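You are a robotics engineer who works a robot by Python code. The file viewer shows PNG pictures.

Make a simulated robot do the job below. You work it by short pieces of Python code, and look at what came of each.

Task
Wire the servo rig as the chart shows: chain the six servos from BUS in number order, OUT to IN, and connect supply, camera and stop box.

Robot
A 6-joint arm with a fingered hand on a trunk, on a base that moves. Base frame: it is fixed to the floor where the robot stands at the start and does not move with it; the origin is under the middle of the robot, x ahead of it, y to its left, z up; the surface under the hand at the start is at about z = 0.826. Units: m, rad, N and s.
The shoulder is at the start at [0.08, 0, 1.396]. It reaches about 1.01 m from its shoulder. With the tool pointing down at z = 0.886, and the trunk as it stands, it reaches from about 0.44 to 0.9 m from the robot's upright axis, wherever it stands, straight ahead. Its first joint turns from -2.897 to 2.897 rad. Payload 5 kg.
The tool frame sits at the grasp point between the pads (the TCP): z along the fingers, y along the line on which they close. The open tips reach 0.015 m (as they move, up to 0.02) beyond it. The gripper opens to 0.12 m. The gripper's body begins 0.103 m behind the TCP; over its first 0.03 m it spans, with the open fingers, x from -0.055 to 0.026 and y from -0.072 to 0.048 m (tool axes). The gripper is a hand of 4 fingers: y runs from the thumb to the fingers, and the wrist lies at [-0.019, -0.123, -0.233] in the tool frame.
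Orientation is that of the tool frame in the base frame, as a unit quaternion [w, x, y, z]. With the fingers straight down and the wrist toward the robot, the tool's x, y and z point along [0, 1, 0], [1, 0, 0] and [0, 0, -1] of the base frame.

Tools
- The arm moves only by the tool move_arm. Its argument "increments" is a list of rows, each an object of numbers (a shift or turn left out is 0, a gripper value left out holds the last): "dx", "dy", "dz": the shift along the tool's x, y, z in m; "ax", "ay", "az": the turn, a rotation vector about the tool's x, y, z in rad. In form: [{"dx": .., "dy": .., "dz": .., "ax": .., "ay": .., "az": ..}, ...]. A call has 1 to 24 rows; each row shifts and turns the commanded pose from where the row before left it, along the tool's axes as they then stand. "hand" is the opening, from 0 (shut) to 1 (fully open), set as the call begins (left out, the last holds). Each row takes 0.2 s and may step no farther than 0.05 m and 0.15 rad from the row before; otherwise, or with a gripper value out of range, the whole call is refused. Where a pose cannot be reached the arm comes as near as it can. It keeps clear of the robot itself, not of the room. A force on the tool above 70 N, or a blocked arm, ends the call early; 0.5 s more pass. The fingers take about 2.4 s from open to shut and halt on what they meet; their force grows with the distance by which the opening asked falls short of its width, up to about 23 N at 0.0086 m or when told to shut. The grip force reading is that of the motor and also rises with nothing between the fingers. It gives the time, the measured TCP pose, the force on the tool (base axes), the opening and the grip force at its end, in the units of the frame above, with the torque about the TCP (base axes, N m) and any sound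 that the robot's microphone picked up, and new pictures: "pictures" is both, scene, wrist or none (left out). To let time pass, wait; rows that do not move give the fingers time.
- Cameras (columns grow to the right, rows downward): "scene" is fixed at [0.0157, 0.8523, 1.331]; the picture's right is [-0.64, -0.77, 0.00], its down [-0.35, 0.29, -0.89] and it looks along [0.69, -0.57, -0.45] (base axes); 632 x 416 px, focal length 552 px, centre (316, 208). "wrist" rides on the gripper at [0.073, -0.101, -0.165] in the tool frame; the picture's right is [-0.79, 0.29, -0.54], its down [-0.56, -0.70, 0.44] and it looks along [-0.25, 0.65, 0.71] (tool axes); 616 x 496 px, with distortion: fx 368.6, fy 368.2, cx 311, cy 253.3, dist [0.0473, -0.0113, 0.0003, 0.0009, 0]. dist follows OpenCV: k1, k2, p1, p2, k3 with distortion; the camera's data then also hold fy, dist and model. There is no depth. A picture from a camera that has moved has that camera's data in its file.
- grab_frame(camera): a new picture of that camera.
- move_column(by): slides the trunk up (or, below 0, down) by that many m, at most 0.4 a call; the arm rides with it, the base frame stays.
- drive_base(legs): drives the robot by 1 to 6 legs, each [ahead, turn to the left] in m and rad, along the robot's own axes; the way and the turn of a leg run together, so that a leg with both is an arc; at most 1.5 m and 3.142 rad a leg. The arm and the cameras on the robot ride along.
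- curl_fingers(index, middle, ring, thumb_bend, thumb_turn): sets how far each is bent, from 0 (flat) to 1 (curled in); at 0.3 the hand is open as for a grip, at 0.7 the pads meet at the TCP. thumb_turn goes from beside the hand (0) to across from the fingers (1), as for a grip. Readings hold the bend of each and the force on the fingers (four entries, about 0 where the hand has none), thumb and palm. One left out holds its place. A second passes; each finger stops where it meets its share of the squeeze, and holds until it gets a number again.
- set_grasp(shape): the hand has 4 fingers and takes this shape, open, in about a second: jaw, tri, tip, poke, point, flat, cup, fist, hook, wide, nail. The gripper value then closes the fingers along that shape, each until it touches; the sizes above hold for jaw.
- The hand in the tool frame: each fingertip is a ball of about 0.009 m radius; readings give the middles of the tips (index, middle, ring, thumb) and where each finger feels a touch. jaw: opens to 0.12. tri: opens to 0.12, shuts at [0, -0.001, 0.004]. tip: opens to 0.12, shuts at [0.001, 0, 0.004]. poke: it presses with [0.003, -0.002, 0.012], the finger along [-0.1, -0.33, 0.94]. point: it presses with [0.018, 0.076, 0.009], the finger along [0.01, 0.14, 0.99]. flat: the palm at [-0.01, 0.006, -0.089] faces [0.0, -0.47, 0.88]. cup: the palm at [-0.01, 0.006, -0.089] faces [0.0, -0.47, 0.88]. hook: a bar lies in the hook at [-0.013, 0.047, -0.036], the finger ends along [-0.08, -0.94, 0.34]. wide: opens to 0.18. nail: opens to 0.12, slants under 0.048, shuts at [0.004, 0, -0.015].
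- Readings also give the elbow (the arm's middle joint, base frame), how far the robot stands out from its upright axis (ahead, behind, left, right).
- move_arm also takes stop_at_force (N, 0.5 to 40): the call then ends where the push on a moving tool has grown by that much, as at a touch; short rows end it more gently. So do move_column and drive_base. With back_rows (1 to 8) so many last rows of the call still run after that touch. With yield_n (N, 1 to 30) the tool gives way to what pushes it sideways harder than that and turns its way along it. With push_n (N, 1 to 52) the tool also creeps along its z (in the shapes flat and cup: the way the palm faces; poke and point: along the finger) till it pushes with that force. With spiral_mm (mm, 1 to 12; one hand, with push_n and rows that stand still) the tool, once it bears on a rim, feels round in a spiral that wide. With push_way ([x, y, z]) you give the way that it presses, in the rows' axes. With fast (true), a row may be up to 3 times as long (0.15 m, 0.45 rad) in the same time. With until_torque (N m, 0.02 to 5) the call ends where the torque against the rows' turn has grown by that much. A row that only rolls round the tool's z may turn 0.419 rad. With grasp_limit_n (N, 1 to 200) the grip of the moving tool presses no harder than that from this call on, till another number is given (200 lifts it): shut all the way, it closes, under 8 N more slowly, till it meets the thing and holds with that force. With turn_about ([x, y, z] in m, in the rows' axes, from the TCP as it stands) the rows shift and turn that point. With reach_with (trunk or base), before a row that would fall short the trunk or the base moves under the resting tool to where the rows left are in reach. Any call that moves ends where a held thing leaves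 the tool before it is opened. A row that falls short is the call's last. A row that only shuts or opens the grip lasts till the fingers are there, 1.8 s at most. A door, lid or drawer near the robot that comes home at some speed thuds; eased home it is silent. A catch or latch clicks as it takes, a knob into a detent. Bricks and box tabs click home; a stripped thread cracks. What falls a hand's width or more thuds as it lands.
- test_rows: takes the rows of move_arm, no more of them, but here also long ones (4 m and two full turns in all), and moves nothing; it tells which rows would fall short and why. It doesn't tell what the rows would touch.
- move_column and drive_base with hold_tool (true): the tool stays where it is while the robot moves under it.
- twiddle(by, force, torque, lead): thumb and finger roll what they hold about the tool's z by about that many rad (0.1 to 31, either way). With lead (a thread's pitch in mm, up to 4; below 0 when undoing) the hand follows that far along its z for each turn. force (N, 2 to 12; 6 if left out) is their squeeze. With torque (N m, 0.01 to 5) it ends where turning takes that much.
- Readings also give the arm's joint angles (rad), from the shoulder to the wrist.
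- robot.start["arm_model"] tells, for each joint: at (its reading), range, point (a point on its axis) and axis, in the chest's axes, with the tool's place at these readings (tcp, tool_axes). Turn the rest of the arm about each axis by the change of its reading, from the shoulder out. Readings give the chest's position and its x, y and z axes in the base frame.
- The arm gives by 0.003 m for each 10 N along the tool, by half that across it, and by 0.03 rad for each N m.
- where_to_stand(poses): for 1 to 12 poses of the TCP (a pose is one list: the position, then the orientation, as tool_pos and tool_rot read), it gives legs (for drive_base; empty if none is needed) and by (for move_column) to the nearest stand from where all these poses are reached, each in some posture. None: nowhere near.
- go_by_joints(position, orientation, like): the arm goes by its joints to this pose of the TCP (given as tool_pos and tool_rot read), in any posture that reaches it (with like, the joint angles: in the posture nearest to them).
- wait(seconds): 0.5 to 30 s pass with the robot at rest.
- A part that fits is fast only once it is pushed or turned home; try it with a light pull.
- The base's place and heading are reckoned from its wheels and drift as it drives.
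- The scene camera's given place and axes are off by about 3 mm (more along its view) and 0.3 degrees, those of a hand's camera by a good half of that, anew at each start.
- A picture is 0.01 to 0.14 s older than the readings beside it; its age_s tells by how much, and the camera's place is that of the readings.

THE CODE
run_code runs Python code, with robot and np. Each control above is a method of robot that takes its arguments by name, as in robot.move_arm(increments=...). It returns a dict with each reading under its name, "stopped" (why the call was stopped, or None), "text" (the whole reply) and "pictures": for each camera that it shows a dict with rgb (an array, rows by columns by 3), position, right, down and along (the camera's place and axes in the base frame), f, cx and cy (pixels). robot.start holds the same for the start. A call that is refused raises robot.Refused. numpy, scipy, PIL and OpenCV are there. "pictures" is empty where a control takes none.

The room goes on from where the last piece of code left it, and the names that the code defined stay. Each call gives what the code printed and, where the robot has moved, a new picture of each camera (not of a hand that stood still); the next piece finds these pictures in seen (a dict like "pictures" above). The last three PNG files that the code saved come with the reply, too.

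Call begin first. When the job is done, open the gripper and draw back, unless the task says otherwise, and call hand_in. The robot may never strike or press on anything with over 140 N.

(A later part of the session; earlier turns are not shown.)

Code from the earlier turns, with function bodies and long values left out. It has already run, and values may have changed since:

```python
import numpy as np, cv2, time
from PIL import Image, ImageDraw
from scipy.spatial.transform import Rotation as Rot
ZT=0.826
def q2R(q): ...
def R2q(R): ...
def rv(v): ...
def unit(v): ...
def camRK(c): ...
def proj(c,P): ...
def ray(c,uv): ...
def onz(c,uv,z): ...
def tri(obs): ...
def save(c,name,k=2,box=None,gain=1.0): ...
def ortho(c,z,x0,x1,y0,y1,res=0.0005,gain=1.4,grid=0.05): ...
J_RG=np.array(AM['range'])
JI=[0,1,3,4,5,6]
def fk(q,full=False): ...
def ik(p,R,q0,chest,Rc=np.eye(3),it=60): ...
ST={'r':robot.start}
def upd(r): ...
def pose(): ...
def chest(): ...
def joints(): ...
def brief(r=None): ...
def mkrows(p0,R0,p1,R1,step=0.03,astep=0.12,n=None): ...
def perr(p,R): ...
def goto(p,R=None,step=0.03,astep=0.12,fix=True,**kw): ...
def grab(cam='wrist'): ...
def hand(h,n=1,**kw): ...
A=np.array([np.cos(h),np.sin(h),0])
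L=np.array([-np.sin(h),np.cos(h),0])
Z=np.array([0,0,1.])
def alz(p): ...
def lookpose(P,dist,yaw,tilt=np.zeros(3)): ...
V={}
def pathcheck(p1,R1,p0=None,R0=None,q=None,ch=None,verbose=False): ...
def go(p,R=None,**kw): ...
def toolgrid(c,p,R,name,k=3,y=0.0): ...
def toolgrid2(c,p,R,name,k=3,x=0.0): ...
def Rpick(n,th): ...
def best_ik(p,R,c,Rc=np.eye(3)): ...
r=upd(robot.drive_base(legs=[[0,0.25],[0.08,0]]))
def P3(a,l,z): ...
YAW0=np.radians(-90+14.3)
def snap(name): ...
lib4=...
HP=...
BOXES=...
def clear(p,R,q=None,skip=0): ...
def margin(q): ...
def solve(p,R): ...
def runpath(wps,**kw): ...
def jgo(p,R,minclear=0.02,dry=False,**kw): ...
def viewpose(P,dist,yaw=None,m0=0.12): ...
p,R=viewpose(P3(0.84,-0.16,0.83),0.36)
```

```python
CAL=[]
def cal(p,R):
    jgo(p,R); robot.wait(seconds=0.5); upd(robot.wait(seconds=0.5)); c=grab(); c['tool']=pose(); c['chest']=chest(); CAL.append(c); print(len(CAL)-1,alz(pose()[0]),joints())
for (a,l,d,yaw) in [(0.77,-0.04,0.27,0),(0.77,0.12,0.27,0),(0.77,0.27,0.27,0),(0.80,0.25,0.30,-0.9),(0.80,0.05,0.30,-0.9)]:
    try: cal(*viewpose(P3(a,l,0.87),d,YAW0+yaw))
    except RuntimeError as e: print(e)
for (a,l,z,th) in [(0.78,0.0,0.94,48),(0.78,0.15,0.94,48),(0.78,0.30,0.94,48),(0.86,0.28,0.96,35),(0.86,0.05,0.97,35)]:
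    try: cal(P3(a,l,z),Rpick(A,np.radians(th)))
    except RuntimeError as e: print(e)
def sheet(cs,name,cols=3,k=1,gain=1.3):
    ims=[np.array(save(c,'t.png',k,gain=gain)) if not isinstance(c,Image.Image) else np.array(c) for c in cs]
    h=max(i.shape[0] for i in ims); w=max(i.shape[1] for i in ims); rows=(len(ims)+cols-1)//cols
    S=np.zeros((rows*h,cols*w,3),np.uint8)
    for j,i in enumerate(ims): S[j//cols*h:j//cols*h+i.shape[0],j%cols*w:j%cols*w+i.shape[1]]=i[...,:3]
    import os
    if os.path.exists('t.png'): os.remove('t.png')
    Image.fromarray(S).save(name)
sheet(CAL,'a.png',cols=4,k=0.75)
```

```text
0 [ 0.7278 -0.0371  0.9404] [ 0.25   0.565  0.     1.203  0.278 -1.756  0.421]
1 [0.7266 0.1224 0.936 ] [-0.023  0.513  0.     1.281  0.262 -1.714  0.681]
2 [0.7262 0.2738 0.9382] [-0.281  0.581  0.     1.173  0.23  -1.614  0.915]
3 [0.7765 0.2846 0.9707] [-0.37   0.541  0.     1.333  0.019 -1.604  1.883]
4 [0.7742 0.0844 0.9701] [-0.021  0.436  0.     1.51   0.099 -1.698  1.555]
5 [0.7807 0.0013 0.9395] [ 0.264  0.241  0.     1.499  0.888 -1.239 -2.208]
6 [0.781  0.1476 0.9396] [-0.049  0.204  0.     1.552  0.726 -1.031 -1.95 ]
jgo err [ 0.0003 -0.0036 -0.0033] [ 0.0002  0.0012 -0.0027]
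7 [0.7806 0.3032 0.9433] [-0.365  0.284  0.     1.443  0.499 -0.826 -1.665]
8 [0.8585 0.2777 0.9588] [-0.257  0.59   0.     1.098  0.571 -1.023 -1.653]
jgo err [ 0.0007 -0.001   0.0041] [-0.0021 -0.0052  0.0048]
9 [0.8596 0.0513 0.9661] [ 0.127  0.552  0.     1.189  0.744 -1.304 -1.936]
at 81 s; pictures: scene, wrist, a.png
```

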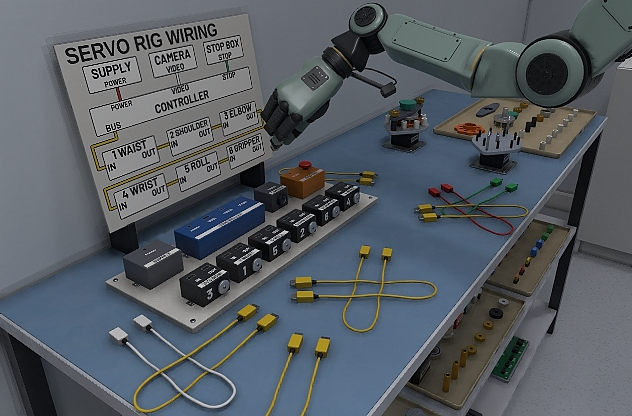

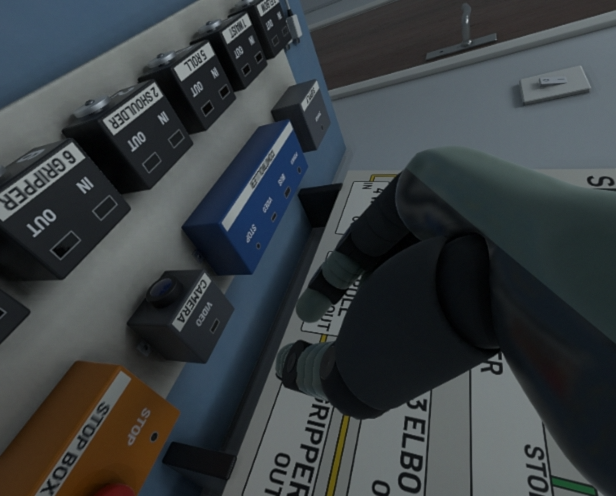

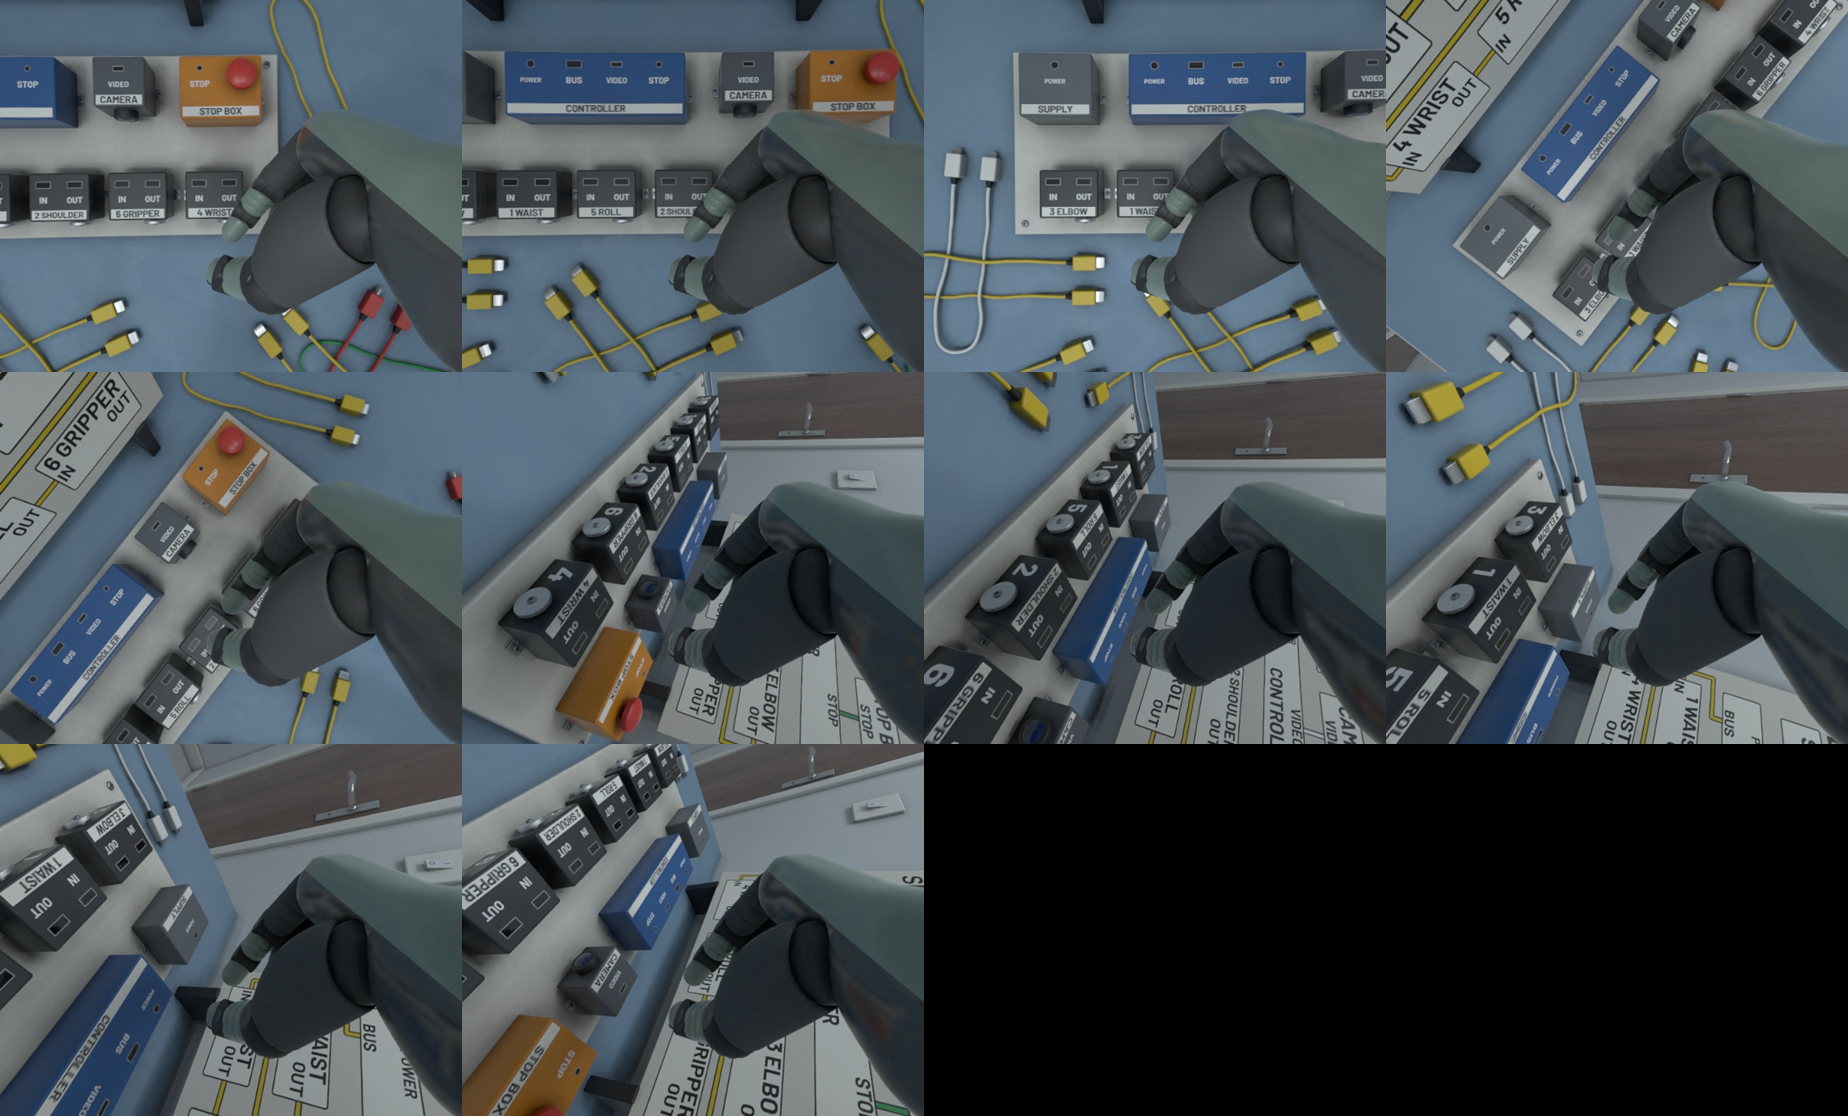

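```python
lib5=r'''
def rect(c,P,U,W,su,sv,res,img=None):
    """patch round P; picture right = U, picture down = W"""
    us=np.arange(-su,su+res/2,res); vs=np.arange(-sv,sv+res/2,res)
    G=P+us[None,:,None]*U+vs[:,None,None]*W
    uv=proj(c,G).astype(np.float32)
    R,K,d=camRK(c); Xc=(G-c['position'])@R.T
    uv[(Xc[...,2]<0.01)|(np.hypot(Xc[...,0],Xc[...,1])>1.3*Xc[...,2])]=-10
    return cv2.remap(c['rgb'] if img is None else img,uv[...,0],uv[...,1],cv2.INTER_CUBIC)
def top(c,z,a0,a1,l0,l1,res=0.0005,gain=1.4,grid=0.02):
    a=rect(c,P3((a0+a1)/2,(l0+l1)/2,z),-L,-A,(l1-l0)/2,(a1-a0)/2,res)
    im=Image.fromarray((255*(a/255.)**(1/gain)).astype(np.uint8)); D=ImageDraw.Draw(im,'RGBA')
    if grid:
        for x in np.arange(np.ceil(a0/grid)*grid,a1,grid):
            v=(a1-x)/res; D.line([(0,v),(im.width,v)],fill=(255,255,255,45)); D.text((2,v),'%d'%round(x*1000),fill=(255,0,255,255))
        for y in np.arange(np.ceil(l0/grid)*grid,l1,grid):
            u=(l1-y)/res; D.line([(u,0),(u,im.height)],fill=(255,255,255,45)); D.text((u+2,2),'%d'%round(y*1000),fill=(255,0,255,255))
    return im
'''
open('lib5.py','w').write(lib5); exec(lib5)
sheet([top(CAL[i],0.872,0.75,0.91,-0.1,0.42,res=0.0004) for i in (0,1,2)],'a.png',cols=1)
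```

```text
at 81 s; pictures: a.png
```

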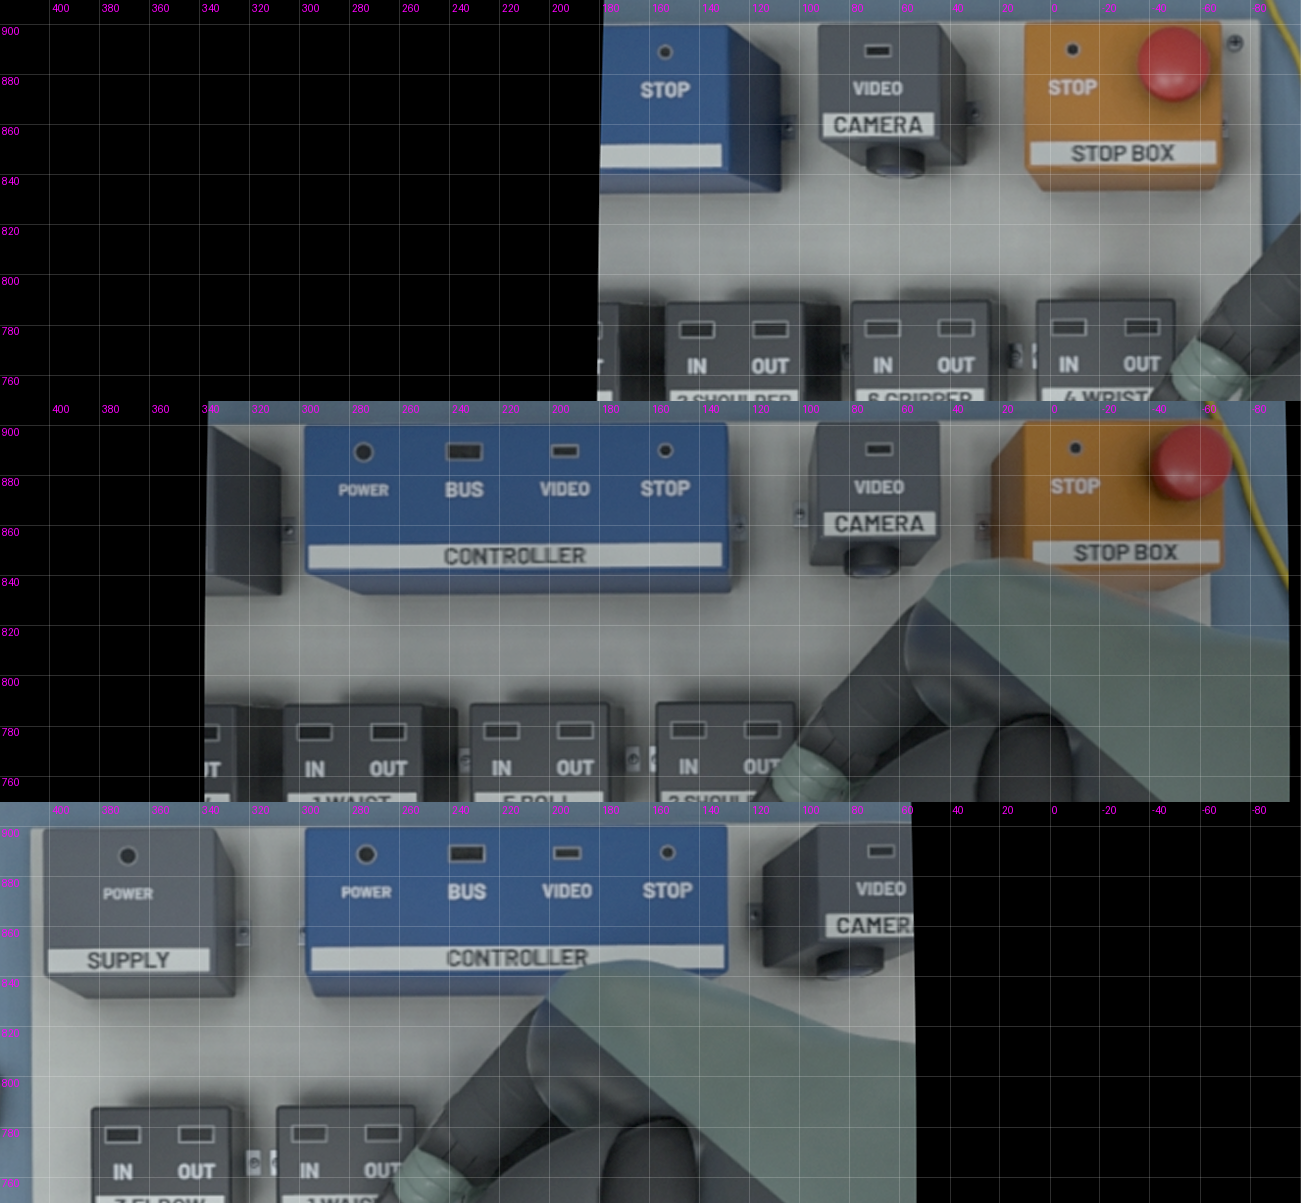

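```python
lib6=r'''
from scipy.optimize import least_squares
from scipy.ndimage import gaussian_filter
SK={}
for i,s in enumerate('315264'):
    l=0.3725-0.076*i; SK[s+'IN']=['usb',P3(0.7765+0.0005*i,l,0.867)]; SK[s+'OUT']=['usb',P3(0.7767+0.0005*i,l-0.03,0.867)]
for k,t,l in [('SUP','pow',0.368),('POWER','pow',0.273),('BUS','usb',0.233),('VIDEO','vid',0.193),('STOP','stp',0.153),('CAM','vid',0.069),('SBOX','stp',-0.009)]:
    SK[k]=[t,P3(0.8885+(0.368-l)*0.006,l,0.873)]
RIM={'usb':(0.0070,0.00325),'vid':(0.00515,0.00225),'pow':(0.00375,),'stp':(0.00275,)}
def rimT(t,res,pad=0.0016,sig=0.0005):
    r=RIM[t]; su=r[0]+pad; sv=r[-1]+pad
    nu=int(round(su/res)); nv=int(round(sv/res))
    u,v=np.meshgrid(np.arange(-nu,nu+1)*res,np.arange(-nv,nv+1)*res)
    d=np.maximum(np.abs(u)-r[0],np.abs(v)-r[1]) if len(r)==2 else np.hypot(u,v)-r[0]
    return ((1-(d/sig/1.3)**2)*np.exp(-d*d/2/(1.3*sig)**2)).astype(np.float32)
def gray(c): return c['rgb'].astype(np.float32).mean(2)
def findsock(c,k,srch=0.004,P=None):
    t,P0=SK[k]; P=P0 if P is None else P; res=0.0001; T=rimT(t,res)
    uv=proj(c,P)
    if not(12<uv[0]<604 and 12<uv[1]<484) or (P-c['position'])@c['along']<0.03: return None
    su=(T.shape[1]//2)*res+srch; sv=(T.shape[0]//2)*res+srch
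    a=rect(c,P,-L,-A,su,sv,res,gray(c))
    m=cv2.matchTemplate(a,T,cv2.TM_CCOEFF_NORMED); _,s,_,(x,y)=cv2.minMaxLoc(m)
    Q=P-L*(x-(m.shape[1]-1)/2)*res-A*(y-(m.shape[0]-1)/2)*res
    return s,Q,proj(c,Q)
CO={'x':np.zeros(6)}
def fixcam(c,x=None):
    x=CO['x'] if x is None else x
    if 'raw' in c: c=c['raw']
    R=camRK(c)[0]; d=dict(c); d['raw']=c
    d['position']=c['position']+R.T@x[:3]; Rn=rv(x[3:]).T@R
    d['right'],d['down'],d['along']=Rn; return d
'''
open('lib6.py','w').write(lib6); exec(lib6)
OBS=[]
for i,c in enumerate(CAL):
    o=[]
    for k in SK:
        f=findsock(c,k,0.005)
        if f and f[0]>0.45: OBS.append((i,k,f[2],f[0])); o.append('%s %.2f (%.1f %.1f)'%(k,f[0],*(alz(f[1]-SK[k][1])[:2]*1000)))
    print(i,'; '.join(o))
```

```text
0 2IN 0.73 (0.4 0.3); 2OUT 0.70 (0.4 0.3); 6IN 0.73 (0.4 0.6); 6OUT 0.73 (0.4 0.7); 4IN 0.69 (0.3 0.8); 4OUT 0.72 (0.3 0.9); STOP 0.66 (-0.9 0.4); CAM 0.72 (-0.9 -0.4)
1 1IN 0.75 (0.8 1.2); 1OUT 0.77 (0.7 1.0); 5IN 0.73 (0.8 1.0); 5OUT 0.77 (0.9 0.8); 2IN 0.74 (0.8 0.7); 2OUT 0.69 (0.7 0.7); POWER 0.60 (0.2 1.1); BUS 0.54 (0.1 1.0); VIDEO 0.71 (0.2 0.9); STOP 0.67 (0.2 0.9); CAM 0.73 (0.1 -0.3)
2 3IN 0.74 (0.7 0.5); 3OUT 0.78 (0.7 0.5); 1IN 0.76 (0.7 0.4); 1OUT 0.74 (0.6 0.4); SUP 0.50 (-0.3 0.6); POWER 0.59 (-0.3 0.6); BUS 0.59 (-0.2 0.6); VIDEO 0.73 (-0.3 0.6); STOP 0.68 (-0.3 0.5); CAM 0.75 (-0.2 -0.6)
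3 3IN 0.68 (-0.7 1.9); 3OUT 0.82 (-0.7 1.8); 6IN 0.69 (-1.0 0.9); 6OUT 0.69 (-1.1 0.8); 4IN 0.71 (-1.1 0.7); SUP 0.49 (-1.3 2.1); POWER 0.56 (-1.4 1.7); BUS 0.54 (-1.4 1.6); VIDEO 0.67 (-1.4 1.4); STOP 0.68 (-1.4 1.3)
4 5IN 0.68 (-0.5 -0.1); 5OUT 0.75 (-0.6 -0.0); 2IN 0.84 (-0.6 -0.0); 2OUT 0.82 (-0.6 -0.0); POWER 0.53 (-1.6 -0.2); BUS 0.56 (-1.6 -0.0); VIDEO 0.68 (-1.6 -0.1); STOP 0.63 (-1.6 0.1); CAM 0.71 (-1.8 -0.8)
5 5IN 0.49 (-2.6 -1.7); 5OUT 0.51 (-2.4 -0.1); 2IN 0.54 (-2.4 -0.1); 2OUT 0.58 (-2.4 0.4); 6IN 0.68 (-2.3 1.0); 6OUT 0.71 (-2.2 1.5); 4IN 0.83 (-2.2 1.8); 4OUT 0.86 (-2.2 2.1); CAM 0.46 (-4.2 0.2)
6 3IN 0.45 (0.8 3.3); 3OUT 0.48 (0.8 3.7); 1IN 0.51 (0.9 3.5); 1OUT 0.57 (0.7 3.1); 5IN 0.66 (0.8 2.9); 5OUT 0.68 (0.8 2.6); 2IN 0.84 (0.8 2.2); 2OUT 0.86 (0.8 1.9); 6IN 0.89 (0.9 1.4); STOP 0.60 (1.5 2.5)
7 3IN 0.66 (-1.4 -0.3); 3OUT 0.71 (-1.4 -0.2); 1IN 0.81 (-1.3 0.1); 1OUT 0.82 (-1.4 0.2); 5IN 0.89 (-1.4 0.3); POWER 0.51 (-2.8 0.2)
8 3IN 0.70 (-2.2 1.3); 3OUT 0.77 (-2.3 1.4); 1IN 0.91 (-2.3 1.7); 1OUT 0.85 (-2.4 1.8); POWER 0.56 (-3.9 1.6); BUS 0.57 (-3.9 1.8)
9 3IN 0.52 (-0.4 2.0); 3OUT 0.62 (-0.4 2.5); 1IN 0.55 (-0.4 2.6); 1OUT 0.55 (-0.5 2.5); 5IN 0.60 (-0.5 2.7); 5OUT 0.64 (-0.5 2.8); 2IN 0.83 (-0.5 2.7); 2OUT 0.87 (-0.5 2.8); 6IN 0.91 (-0.5 2.8); 6OUT 0.86 (-0.5 2.8); VIDEO 0.46 (-1.3 2.9); STOP 0.45 (-1.2 2.9); CAM 0.66 (-1.2 1.9)
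at 81 s; pictures: none, as the robot has not moved
```

```python
ORD='315264'
def model(m):
    a0,l0,yaw,zs,db,zc,zsup,zcam,zsb,pitch,lsup,lc,lcam,lsb=m
    Ar=rv([0,0,yaw])@A; Lr=rv([0,0,yaw])@L; O=P3(a0,l0,0); S={}
    for i,s in enumerate(ORD):
        S[s+'IN']=O-Lr*pitch*i+zs*Z; S[s+'OUT']=S[s+'IN']-Lr*0.03
    S['SUP']=O+db*Ar+lsup*Lr+zsup*Z
    for j,k in enumerate(['POWER','BUS','VIDEO','STOP']): S[k]=O+db*Ar+(lc-0.04*j)*Lr+zc*Z
    S['CAM']=O+db*Ar+lcam*Lr+zcam*Z; S['SBOX']=O+db*Ar+lsb*Lr+zsb*Z
    return S
for i,c in enumerate(CAL):
    f=findsock(c,'SBOX',0.005)
    if f: print(i,'SBOX',round(f[0],2),alz(f[1]-SK['SBOX'][1])*1000)
m0=np.array([0.777,0.3725,0.005,0.867,0.112,0.873,0.873,0.873,0.873,0.076,-0.004,-0.099,-0.304,-0.381])
def shifted(c,d):
    e=dict(c); Rw=rv(d[3:]); t=c['tool'][0]
    e['position']=t+d[:3]+Rw@(c['position']-t)
    for k in('right','down','along'): e[k]=Rw@c[k]
    return e
def resid(x,sp=0.001,sa=0.002):
    S=model(x[:14]); cs=[shifted(fixcam(c,x[14:20]),x[20+6*i:26+6*i]) for i,c in enumerate(CAL)]
    r=[(proj(cs[i],S[k])-uv)/0.15 for i,k,uv,s in OBS]
    d=x[20:].reshape(-1,6)
    return np.r_[np.ravel(r),(d[:,:3]/sp).ravel(),(d[:,3:]/sa).ravel(),x[14:17]/0.002,x[17:20]/0.003,(x[:14]-m0)/0.01]
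x0=np.r_[m0,np.zeros(6+6*len(CAL))]
sol=least_squares(resid,x0,x_scale=0.001,loss='soft_l1')
print(sol.x[:14]); print('cam',sol.x[14:20]*1000)
d=sol.x[20:].reshape(-1,6)
for i in range(len(CAL)): print(i,alz(d[i,:3])*1000,alz(d[i,3:])*1000, CAL[i]['chest'][0])
r=resid(sol.x)[:2*len(OBS)]*0.15; print(r.std(),np.abs(r).max())
```

```text
0 SBOX 0.38 [-0.8 -0.   0. ]
1 SBOX 0.33 [ 0.1 -0.5  0. ]
4 SBOX 0.33 [-1.8 -0.6  0. ]
5 SBOX 0.21 [1.8 3.1 0. ]
9 SBOX 0.43 [-1.   1.8  0. ]
[ 0.7766  0.3741  0.0051  0.8661  0.111   0.872   0.8721  0.872   0.873   0.076  -0.0049 -0.1    -0.3051 -0.381 ]
cam [-0.7448  0.7836  0.7031  0.5151  0.2761  1.0495]
0 [-0.2064 -0.0868  0.8303] [0.2607 0.1572 0.0248] [0.0775 0.02   1.4777]
1 [-0.3796  0.2705 -0.84  ] [-0.1016 -0.3274  0.1439] [0.0775 0.0207 1.4763]
2 [-0.0446  0.3976 -0.3397] [ 1.3448 -0.2824  0.272 ] [0.0775 0.0208 1.4763]
3 [ 0.5868 -0.8615 -1.1064] [0.3189 0.5728 0.6039] [0.0775 0.0207 1.4763]
4 [0.1869 0.4661 0.4148] [ 0.0867 -0.3557  0.6399] [0.0771 0.0202 1.4763]
5 [-0.4195 -1.0179  1.0243] [ 0.9916  0.8798 -0.4597] [0.0772 0.0202 1.4763]
6 [-0.073   0.5022 -1.399 ] [0.7899 0.8355 0.2904] [0.076  0.0209 1.4774]
7 [-0.0394  1.3267  0.4111] [ 0.1315 -0.1291 -0.2911] [0.076  0.021  1.4774]
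8 [ 1.3418 -0.3399  0.8483] [ 0.2731 -1.3542  0.8613] [0.076  0.0209 1.4774]
9 [-0.3612 -1.0832 -0.2118] [ 0.6222  0.094  -0.6125] [0.0771 0.0208 1.4754]
0.06200458238917556 0.24220208798186604
at 81 s; pictures: none, as the robot has not moved
```

```python
OBS2=[(i,'SBOX',findsock(CAL[i],'SBOX',0.005)[2],0.4) for i in (0,1,4,9)]
OBS+=OBS2
sol=least_squares(resid,sol.x,x_scale=0.001,loss='soft_l1'); print(sol.x[:14],sol.x[14:20]*1000)
CO['x']=sol.x[14:20].copy()
S=model(sol.x[:14]); yaw=sol.x[2]
A=rv([0,0,yaw])@A; L=rv([0,0,yaw])@L
for k in SK: SK[k][1]=S[k]
print({k:np.round(alz(v[1]),4).tolist() for k,v in SK.items()})
CALF=[shifted(fixcam(c),sol.x[20+6*i:26+6*i]) for i,c in enumerate(CAL)]
sheet([save(CAL[7],'t.png',5,(0,0,170,170),1.2),save(CAL[6],'t.png',5,(90,0,260,170),1.2)],'a.png',cols=2)
```

```text
[ 0.7766  0.3741  0.0051  0.8662  0.111   0.8721  0.8721  0.872   0.8721  0.076  -0.0049 -0.1    -0.3051 -0.3831] [-0.7284  0.798   0.6869  0.5579  0.254   1.0466]
{'3IN': [0.7785, 0.3702, 0.8662], '3OUT': [0.7785, 0.3402, 0.8662], '1IN': [0.7785, 0.2942, 0.8662], '1OUT': [0.7785, 0.2642, 0.8662], '5IN': [0.7785, 0.2181, 0.8662], '5OUT': [0.7785, 0.1881, 0.8662], '2IN': [0.7785, 0.1421, 0.8662], '2OUT': [0.7785, 0.1121, 0.8662], '6IN': [0.7785, 0.0661, 0.8662], '6OUT': [0.7785, 0.0361, 0.8662], '4IN': [0.7785, -0.0099, 0.8662], '4OUT': [0.7785, -0.0399, 0.8662], 'SUP': [0.8895, 0.3652, 0.8721], 'POWER': [0.8895, 0.2702, 0.8721], 'BUS': [0.8895, 0.2302, 0.8721], 'VIDEO': [0.8895, 0.1902, 0.8721], 'STOP': [0.8895, 0.1502, 0.8721], 'CAM': [0.8895, 0.0651, 0.872], 'SBOX': [0.8895, -0.0129, 0.8721]}
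at 81 s; pictures: a.png
```

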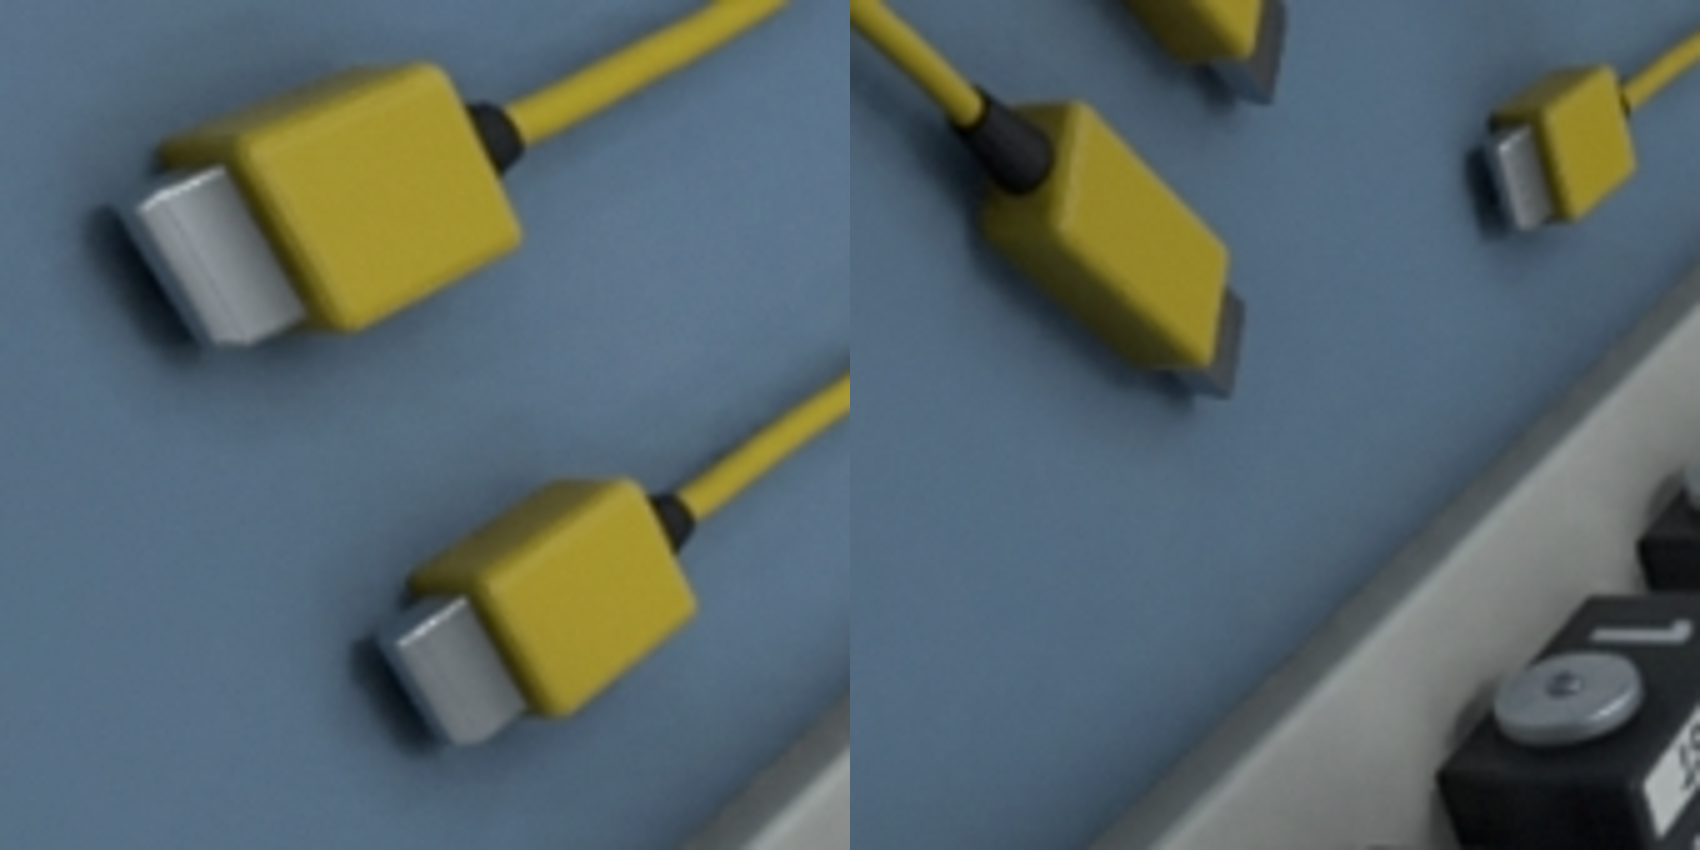

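```python
lib7=r'''
from scipy.spatial import ConvexHull
from scipy.ndimage import map_coordinates
import itertools
# plug frame: columns n (nose), w, t ; origin body centre
DIM={'Y':dict(b=np.array([0.026,0.016,0.012]),n=np.array([0.010,0.012,0.0045]),r=0.0012)}
SG=np.array(list(itertools.product((-1,1),repeat=3)),float)
def score(c,col):
    a=c['rgb'].astype(np.float32); R,G,B=a[...,0],a[...,1],a[...,2]
    if col=='Y': return (R+G)/2-B
    if col=='R': return R-(G+B)/2
    if col=='G': return G-(R+B)/2
    if col=='W': return R*1.0
THR={'Y':12,'R':15,'G':12,'W':60}
def sil(c,P,Rp,b,r,sp=1.5):
    loc=SG*(b/2-r); X=P+loc@Rp.T; uv=proj(c,X); h=ConvexHull(uv).vertices; out=[]
    cen=uv.mean(0)
    for i,j in zip(h,np.roll(h,-1)):
        d=uv[j]-uv[i]; ln=np.linalg.norm(d)
        if ln<3: continue
        nr=np.array([d[1],-d[0]])/ln
        if nr@(uv[i]-cen)<0: nr=-nr
        for s in np.linspace(1/ln,1-1/ln,max(2,int(ln/sp))): out.append((SG[i]*(1-s)+SG[j]*s,nr))
    return np.array([o[0] for o in out]),np.array([o[1] for o in out])
def rpx(c,X,nr,r):
    v=X-c['position']; v/=np.linalg.norm(v,axis=1)[:,None]; R=camRK(c)[0]
    m=nr[:,:1]*R[0]+nr[:,1:]*R[1]; m=m-v*np.sum(m*v,1)[:,None]; m/=np.linalg.norm(m,axis=1)[:,None]
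    return proj(c,X+r*m)
def boxhull(c,P,Rp,lo,hi):
    X=P+((np.array(lo)+np.array(hi))/2+SG*(np.array(hi)-np.array(lo))/2)@Rp.T; uv=proj(c,X); return uv[ConvexHull(uv).vertices].astype(np.float32)
def edges(c,sc,P,Rp,col,w,b=None,mask=None):
    D=DIM[col]; b=D['b'] if b is None else b; r=D['r']
    s,nr=sil(c,P,Rp,b,r); X=P+(s*(b/2-r))@Rp.T; uv=rpx(c,X,nr,r)
    ts=np.arange(-w-2,w+2.01,0.25); G=uv[:,None]+ts[None,:,None]*nr[:,None]
    pr=map_coordinates(sc,[G[...,1],G[...,0]],order=1,mode='nearest')
    vn=Rp.T@(c['position']-P); nn=D['n']; polys=[]
    if vn[0]>b[0]/2: polys.append(boxhull(c,P,Rp,[b[0]/2,-nn[1]/2,-nn[2]/2],[b[0]/2+nn[0],nn[1]/2,nn[2]/2]))
    if vn[0]<-b[0]/2: polys.append(boxhull(c,P,Rp,[-b[0]/2-0.015,-0.003,-0.003],[-b[0]/2,0.003,0.003]))
    out=[]
    for k in range(len(s)):
        if not(3<uv[k,0]<c['rgb'].shape[1]-4 and 3<uv[k,1]<c['rgb'].shape[0]-4): continue
        if mask is not None and mask[int(round(uv[k,1])),int(round(uv[k,0]))]: continue
        if any(cv2.pointPolygonTest(pl,(float(uv[k,0]),float(uv[k,1])),True)>-1 for pl in polys): continue
        p=pr[k]; ins=p[:-12]; ou=p[12:]; g=ins-ou
        if col!='W': ok=(ins>THR[col])&(ou<np.maximum(THR[col],0.3*ins))
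        else: ok=(ins>THR[col])&(g>15)
        if not ok.any(): continue
        g=np.where(ok,g*np.exp(-(ts[6:-6]/(1.5*w))**2),-1); i=int(g.argmax()); mid=(ins[i]+ou[i])/2
        seg=p[i:i+13]; j=np.where((seg[:-1]>=mid)&(seg[1:]<mid))[0]
        if len(j)==0: continue
        j=j[0]; t=ts[i+j]+0.25*(seg[j]-mid)/(seg[j]-seg[j+1])
        out.append((s[k],nr[k],uv[k]+t*nr[k]))
    if not out: return None
    return [np.array([o[i] for o in out]) for i in range(3)]
def eres(c,E,P,Rp,col,b=None):
    D=DIM[col]; b=D['b'] if b is None else b; r=D['r']
    X=P+(E[0]*(b/2-r))@Rp.T; return np.sum((rpx(c,X,E[1],r)-E[2])*E[1],1)
def fitplug(cs,col,f,x0,prior,ws=(8,5,3,2,1.5),masks=None):
    """f(x)->(P,Rp) ; prior(x)->residuals"""
    x=np.array(x0,float); scs=[score(c,col) for c in cs]
    for w in ws:
        Es=[edges(c,sc,*f(x),col,w,mask=None if masks is None else masks[i]) for i,(c,sc) in enumerate(zip(cs,scs))]
        def res(x):
            P,Rp=f(x); return np.concatenate([eres(c,E,P,Rp,col)/0.5 for c,E in zip(cs,Es) if E is not None]+[np.zeros(1)])
        def rr(x):
            r=res(x); sc_=max(1,w/2); return np.r_[np.sign(r)*sc_*np.sqrt(np.log1p((r/sc_)**2)),prior(x)]
        s=least_squares(rr,x,x_scale=0.001,diff_step=None); x=s.x
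    r=res(x)*0.5; 
    return x,dict(n=len(r)-1,med=float(np.median(np.abs(r))),inl=float(np.mean(np.abs(r)<0.7)),Es=Es,cov=np.linalg.inv(s.jac.T@s.jac+1e-9*np.eye(len(x))))
def flat(col):
    def f(x):
        n=np.array([np.cos(x[2]),np.sin(x[2]),0]); return np.array([x[0],x[1],ZT+DIM[col]['b'][2]/2+(x[3] if len(x)>3 else 0)]),np.array([n,np.cross(Z,n),Z]).T
    return f
EDG=[(i,j) for i in range(8) for j in range(i) if np.abs(SG[i]-SG[j]).sum()==2]
def overlay(c,plugs=(),socks=(),cen=None,half=45,k=6,gain=1.5,Es=None,pts=()):
    if cen is None: cen=proj(c,plugs[0][0])
    x0,y0=int(cen[0]-half),int(cen[1]-half)
    a=(255*(c['rgb']/255.)**(1/gain)).astype(np.uint8)
    im=Image.fromarray(a).crop((x0,y0,x0+2*half,y0+2*half)).resize((2*half*k,2*half*k),Image.BICUBIC); Dw=ImageDraw.Draw(im,'RGBA')
    T=lambda uv:[tuple(u) for u in (np.array(uv).reshape(-1,2)-[x0,y0]+0.5)*k]
    for P,Rp,col in plugs:
        D=DIM[col]
        for ce,sz,cl in [(np.zeros(3),D['b'],(255,0,0,140)),(np.array([D['b'][0]/2+D['n'][0]/2,0,0]),D['n'],(0,255,255,150))]:
            uv=T(proj(c,P+(ce+SG*sz/2)@Rp.T))
            for i,j in EDG: Dw.line([uv[i],uv[j]],fill=cl)
    for s in socks:
        t,P=SK[s]; r=RIM[t]
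        Q=[P+u*r[0]*L+v*r[1]*A for u,v in((1,1),(1,-1),(-1,-1),(-1,1),(1,1))] if len(r)==2 else [P+r[0]*(np.cos(a)*L+np.sin(a)*A) for a in np.linspace(0,6.284,20)]
        Dw.line(T(proj(c,np.array(Q))),fill=(0,255,0,160))
    if Es is not None:
        for u in T(Es[2]): Dw.ellipse([u[0]-1,u[1]-1,u[0]+1,u[1]+1],fill=(255,0,255,255))
    for P in pts:
        u=T(proj(c,P))[0]; Dw.ellipse([u[0]-3,u[1]-3,u[0]+3,u[1]+3],fill=(255,128,0,255))
    return im
'''
open('lib7.py','w').write(lib7); exec(lib7)
zz=ZT+0.008
ini=[]
for uv in [(262,350),(262,399)]:
    pass
c=CALF[2]
G1=[onz(c,(216,350),zz),onz(c,(216,396),zz)]
fits=[]
for g in G1:
    x,info=fitplug([CALF[2],CALF[7]],'Y',flat('Y'),[g[0],g[1],np.arctan2(-L[1],-L[0]),0],lambda x:[x[3]/0.003]); print(x,info['n'],info['med'],info['inl']); fits.append(x)
cs=[CALF[2],CALF[7],CALF[1]]
x=np.r_[fits[0][:3],fits[1][:3],ZT+0.006,DIM['Y']['b']]
for it in range(3):
    def ff(x,j):
        n=np.array([np.cos(x[3*j+2]),np.sin(x[3*j+2]),0]); return np.array([x[3*j],x[3*j+1],x[6]]),np.array([n,np.cross(Z,n),Z]).T
    Es={(i,j):edges(c,score(c,'Y'),*ff(x,j),'Y',2.5,b=x[7:]) for i,c in enumerate(cs) for j in range(2)}
    s=least_squares(lambda x:np.concatenate([eres(cs[i],E,*ff(x,j),'Y',x[7:]) for (i,j),E in Es.items() if E is not None]),x,x_scale=0.001,loss='cauchy',f_scale=0.4); x=s.x
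    print(x,np.median(np.abs(s.fun)))
DIM['Y']['b']=x[7:].copy()
sheet([overlay(cs[i],[(*ff(x,j),'Y')],Es=Es[(i,j)],half=55,k=5) for j in range(2) for i in range(2)],'a.png',cols=2)
```

```text
[ 0.5786  0.5111 -1.3548 -0.0061] 125 0.36664528682617903 0.6666666666666666
[ 0.5417  0.5023 -1.3443 -0.0063] 143 0.3093511636967255 0.8333333333333334
[ 0.5783  0.5115 -1.3299  0.5412  0.5026 -1.3306  0.8295  0.0248  0.0151  0.0066] 0.29526561661651535
[ 0.5783  0.5118 -1.3203  0.5413  0.5029 -1.3185  0.8299  0.0249  0.0157  0.0035] 0.16990015864969216
[ 0.589   0.4701 -1.317   0.5521  0.4613 -1.3179  0.8301  0.1113  0.0158  0.0025] 0.15856795558436354
at 81 s; pictures: a.png
```

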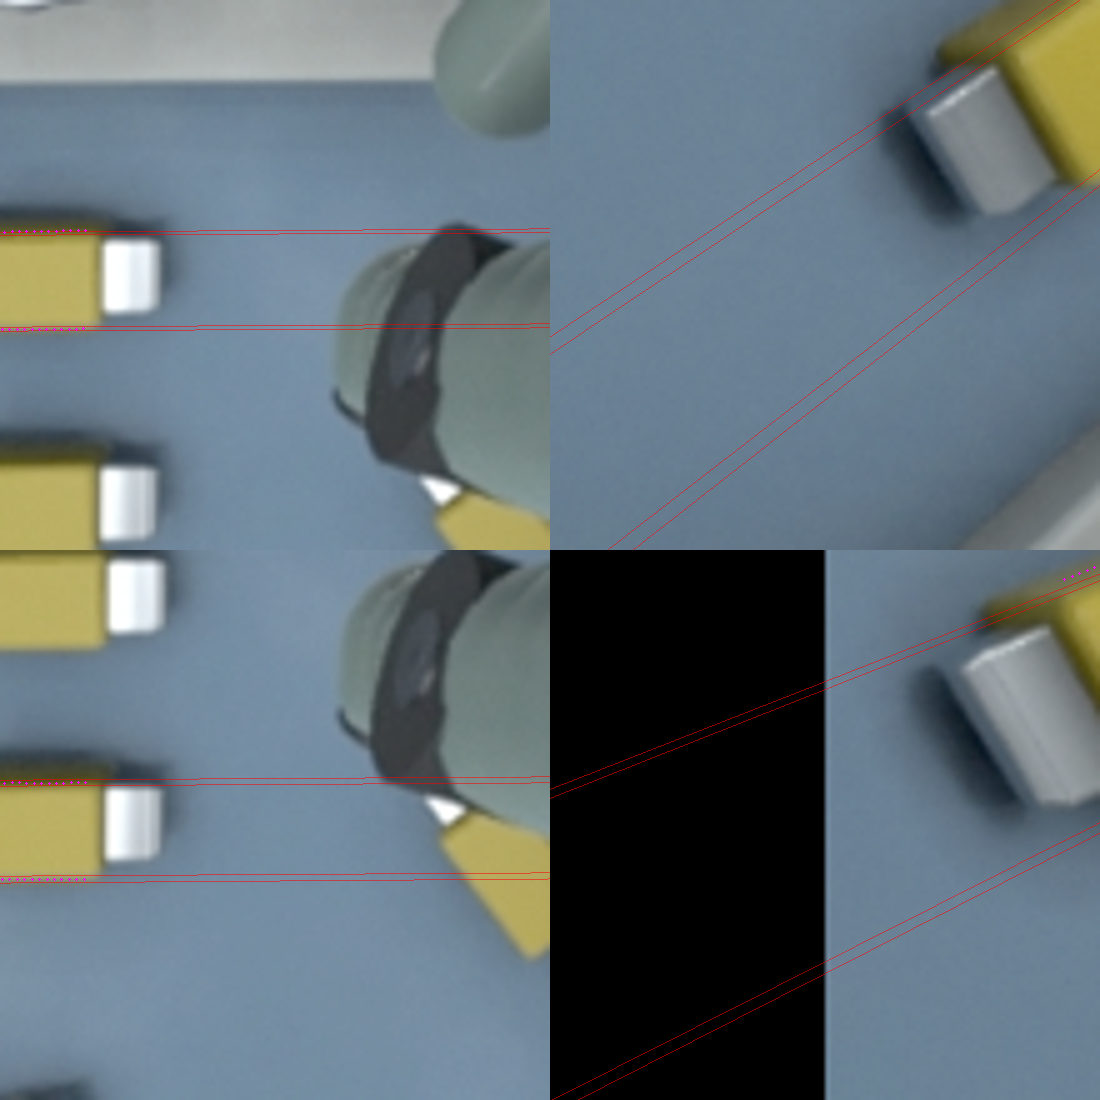

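```python
lib7=lib7.replace("if col!='W': ok=(ins>THR[col])&(ou<np.maximum(THR[col],0.3*ins))","if col!='W': ok=(ins>THR[col])&(ou<OTH[col])").replace("THR={","OTH={'Y':6,'R':6,'G':8}\nTHR={")
open('lib7.py','w').write(lib7); exec(lib7)
fits=[]
for g in G1:
    x,info=fitplug([CALF[2],CALF[7]],'Y',flat('Y'),[g[0],g[1],np.arctan2(-L[1],-L[0]),-0.003],lambda x:[x[3]/0.003]); print(x,info['n'],info['med'],info['inl']); fits.append(x)
x=np.r_[fits[0][:3],fits[1][:3],ZT+0.006+fits[0][3],DIM['Y']['b']]
for it in range(3):
    Es={(i,j):edges(c,score(c,'Y'),*ff(x,j),'Y',2.5,b=x[7:]) for i,c in enumerate(cs) for j in range(2)}
    s=least_squares(lambda x:np.concatenate([eres(cs[i],E,*ff(x,j),'Y',x[7:]) for (i,j),E in Es.items() if E is not None]),x,x_scale=0.001,loss='cauchy',f_scale=0.4); x=s.x
    print(x,np.median(np.abs(s.fun)))
DIM['Y']['b']=x[7:].copy()
sheet([overlay(cs[i],[(*ff(x,j),'Y')],Es=Es[(i,j)],half=55,k=5) for j in range(2) for i in range(2)],'a.png',cols=2)
```

```text
[ 0.5786  0.5111 -1.3554 -0.0061] 126 0.38488497986148607 0.6771653543307087
[ 0.5417  0.5023 -1.3458 -0.0062] 143 0.33387565228771526 0.8263888888888888
[ 0.5784  0.5113 -1.3262  0.5416  0.5024 -1.3229  0.8262  0.0251  0.0154  0.0117] 0.1838657841149949
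[ 0.5784  0.5112 -1.3219  0.5415  0.5024 -1.3182  0.8263  0.025   0.0153  0.0116] 0.2093874674071743
[ 0.5784  0.5112 -1.3213  0.5415  0.5024 -1.3181  0.8264  0.025   0.0153  0.0116] 0.22586975337028561
at 81 s; pictures: a.png
```

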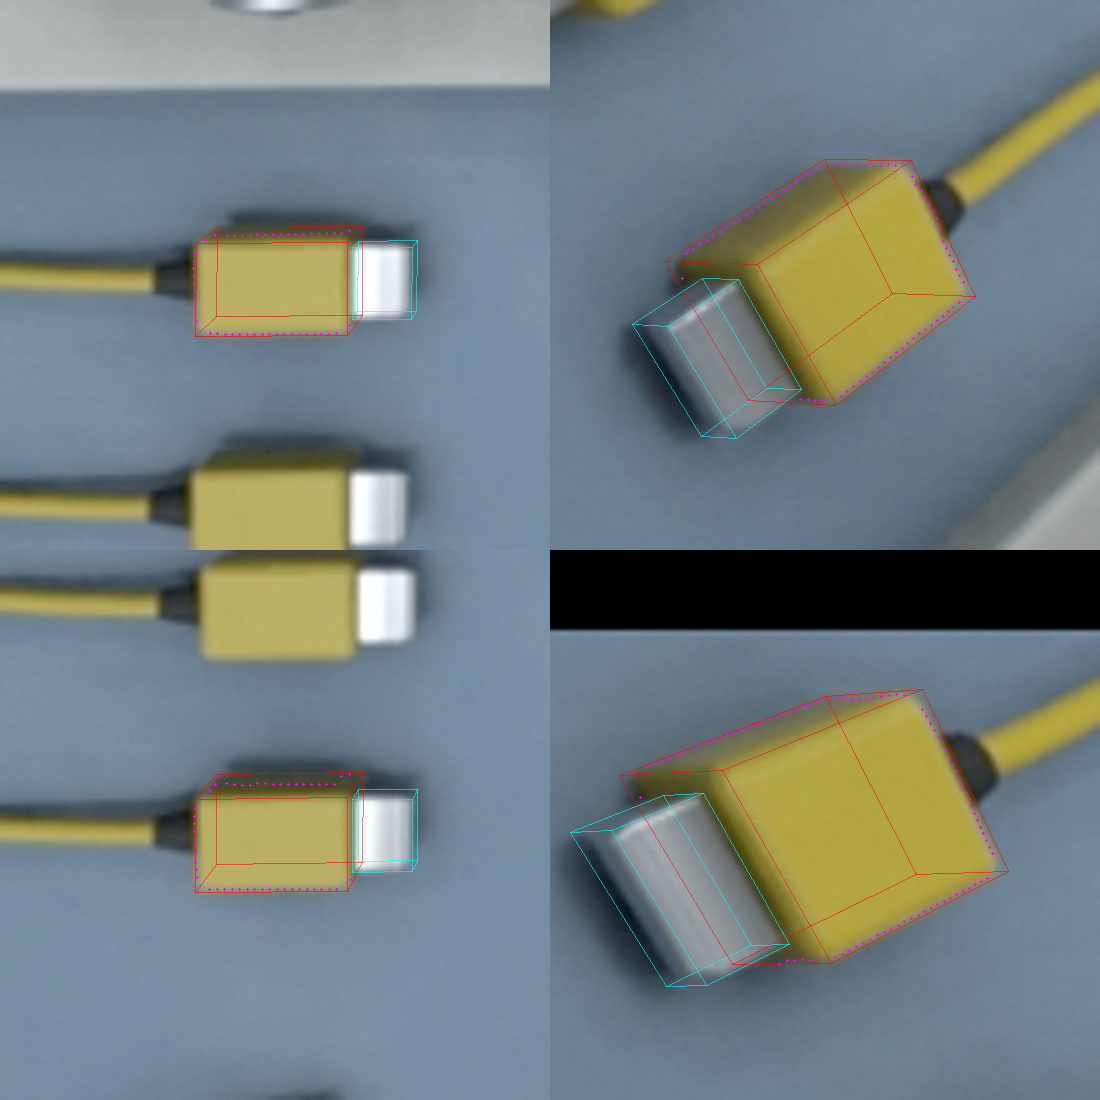

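```python
ZT=0.8205
DIM['Y']['b']=np.array([0.025,0.0154,0.0118])
CRs=[];CPs=[]
for c in CAL:
    p,R=c['tool']; CPs.append(R.T@(c['position']-p)); CRs.append(camRK(c)[0]@R)
CP=np.mean(CPs,0); CR=Rot.from_matrix(np.array(CRs)).mean().as_matrix(); print(CP,np.std(CPs,0),CR)
lib8=r'''
def snapf():
    c=grab(); Rt=camRK(c)[0].T@CR; c['tool']=(c['position']-Rt@CP,Rt); d=fixcam(c); d['tool']=c['tool']; d['tips']=np.array(ST['r']['fingertips']); return d
def handmask(c,grow=0.0):
    m=np.zeros(c['rgb'].shape[:2],np.uint8)
    cv2.fillPoly(m,[np.array([(616,180),(520,160),(460,142),(415,148),(395,170),(335,240),(318,270),(305,290),(325,322),(335,330),(325,342),(300,340),(290,375),(330,420),(370,428),(500,355),(560,460),(616,496)],np.int32)],1)
    p,R=c['tool']; t=c['tips']
    for tip,r,dr in((t[0],0.0088,np.array([0.1,0.42,-0.9])),(t[3],0.0098,np.array([0.1,-0.36,-0.93]))):
        for s in np.arange(0,0.04,0.004):
            X=p+R@(tip+s*dr); uv=proj(c,X); cv2.circle(m,(int(round(uv[0])),int(round(uv[1]))),int(round((r+grow+0.1*s)*368/np.linalg.norm(X-c['position']))),1,-1)
    return m
def shiftcam(c,d):
    e=shifted(c,d); p,R=c['tool']; e['tool']=(p+d[:3],rv(d[3:])@R); return e
def localize(c,verbose=False,smin=0.5,skip=()):
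    m=handmask(c); d=np.zeros(6); obs=[]
    for srch in (0.006,0.002):
        cc=shiftcam(c,d); obs=[]
        for k in SK:
            if k in skip or k in FILLED: continue
            f=findsock(cc,k,srch)
            if f and f[0]>smin and not m[int(f[2][1]),int(f[2][0])]: obs.append((k,f[2],f[0]))
        if not obs: return c,dict(n=0)
        def rr(d):
            cc=shiftcam(c,d); r=np.ravel([(proj(cc,SK[k][1])-uv)/0.15*s for k,uv,s in obs])
            return np.r_[np.sign(r)*2*np.sqrt(np.log1p((r/2)**2)),d[:3]/0.001,d[3:]/0.001]
        best=None
        starts=[d]+([np.r_[SK[k][1]-onz(c,uv,SK[k][1][2]),0,0,0] for k,uv,s in sorted(obs,key=lambda o:-o[2])[:2]] if srch>0.003 else [])
        for d0 in starts:
            s=least_squares(rr,d0,x_scale=0.001)
            if best is None or s.cost<best.cost: best=s
        s=best; d=s.x
    cc=shiftcam(c,d); err={k:round(float(np.linalg.norm(proj(cc,SK[k][1])-uv)),2) for k,uv,sc in obs}
    sd=np.sqrt(np.diag(np.linalg.inv(s.jac.T@s.jac)))
    if verbose: print('loc',alz(d[:3])*1000,'sd',np.round(sd[:3]*1000,2),err)
    return cc,dict(n=len(obs),d=d,err=err,sd=sd)
def rel(d,w=(0,0,0),about=None,step=0.02,n=None,settle=0,**kw):
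    """shift d and turn w (base axes) of the commanded pose"""
    p,R=pose(); Rw=rv(w); p1=p+np.array(d,float)
    if about is not None: p1=p1+(about-p)-Rw@(about-p)
    rows=mkrows(p,R,p1,Rw@R,step,0.12,n)+[{}]*settle
    for i in range(0,len(rows),24):
        r=upd(robot.move_arm(increments=rows[i:i+24],**kw))
        if r['stopped']: break
    return r
'''
FILLED=set()
open('lib8.py','w').write(lib8); exec(lib8)
jgo(P3(0.79,0.2,0.93),Rpick(A,np.radians(45)))
c,i=localize(snapf(),True); last=c['tool'][0]; lr=pose()[0]
for d in [(1,0,0),(1,0,0),(-0.5,0,0),(-0.5,0,0),(0,0.5,0),(0,0.5,0),(0,-1,0),(0,0,-1),(0,0,-5),(0,0,5),(0,0,0)]:
    rel(P3(*d)/1000,settle=1); c,i=localize(snapf()); print(d,'seen',alz(c['tool'][0]-last)*1000,'read',alz(pose()[0]-lr)*1000,i['n']); last=c['tool'][0]; lr=pose()[0]
```

```text
[ 0.073  -0.101  -0.1642] [0.0012 0.0015 0.0011] [[-0.7893  0.288  -0.5423]
 [-0.5598 -0.7003  0.443 ]
 [-0.2522  0.6532  0.714 ]]
loc [-0.0164  0.5751 -0.4917] sd [0.12 0.07 0.1 ] {'3IN': 0.16, '3OUT': 0.0, '1IN': 0.09, '1OUT': 0.11, '5IN': 0.01, '5OUT': 0.01, '2IN': 0.01, '2OUT': 0.01, 'VIDEO': 0.1, 'STOP': 0.07}
(1, 0, 0) seen [ 1.1315  0.5832 -0.2131] read [1.8507 0.7583 0.6   ] 10
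(1, 0, 0) seen [-0.1023  0.0433  0.1348] read [-0.1936  0.0504  0.2   ] 10
(-0.5, 0, 0) seen [-0.0187 -0.0543 -0.0116] read [ 0.   0.  -0.1] 10
(-0.5, 0, 0) seen [ 0.0135 -0.0214 -0.0225] read [ 0.0968 -0.0252  0.    ] 10
(0, 0.5, 0) seen [ 0.0406  0.0594 -0.0345] read [0. 0. 0.] 11
(0, 0.5, 0) seen [-0.6241  0.9313 -0.1109] read [0.1259 0.4839 0.4   ] 10
(0, -1, 0) seen [ 0.654  -0.8166 -0.1702] read [0.7278 0.0172 0.3   ] 10
(0, 0, -1) seen [-0.4195 -0.3129 -0.564 ] read [-0.7649 -1.3509 -1.3   ] 10
(0, 0, -5) seen [ 0.1727  0.1949 -4.5894] read [-0.0132  1.1401 -4.8   ] 9
(0, 0, 5) seen [ 0.6761 -0.886   4.325 ] read [-0.7398 -1.2541  3.6   ] 9
(0, 0, 0) seen [-0.0091  0.1035  0.1367] read [0.0504 0.1936 0.1   ] 10
at 89 s; pictures: scene, wrist
```

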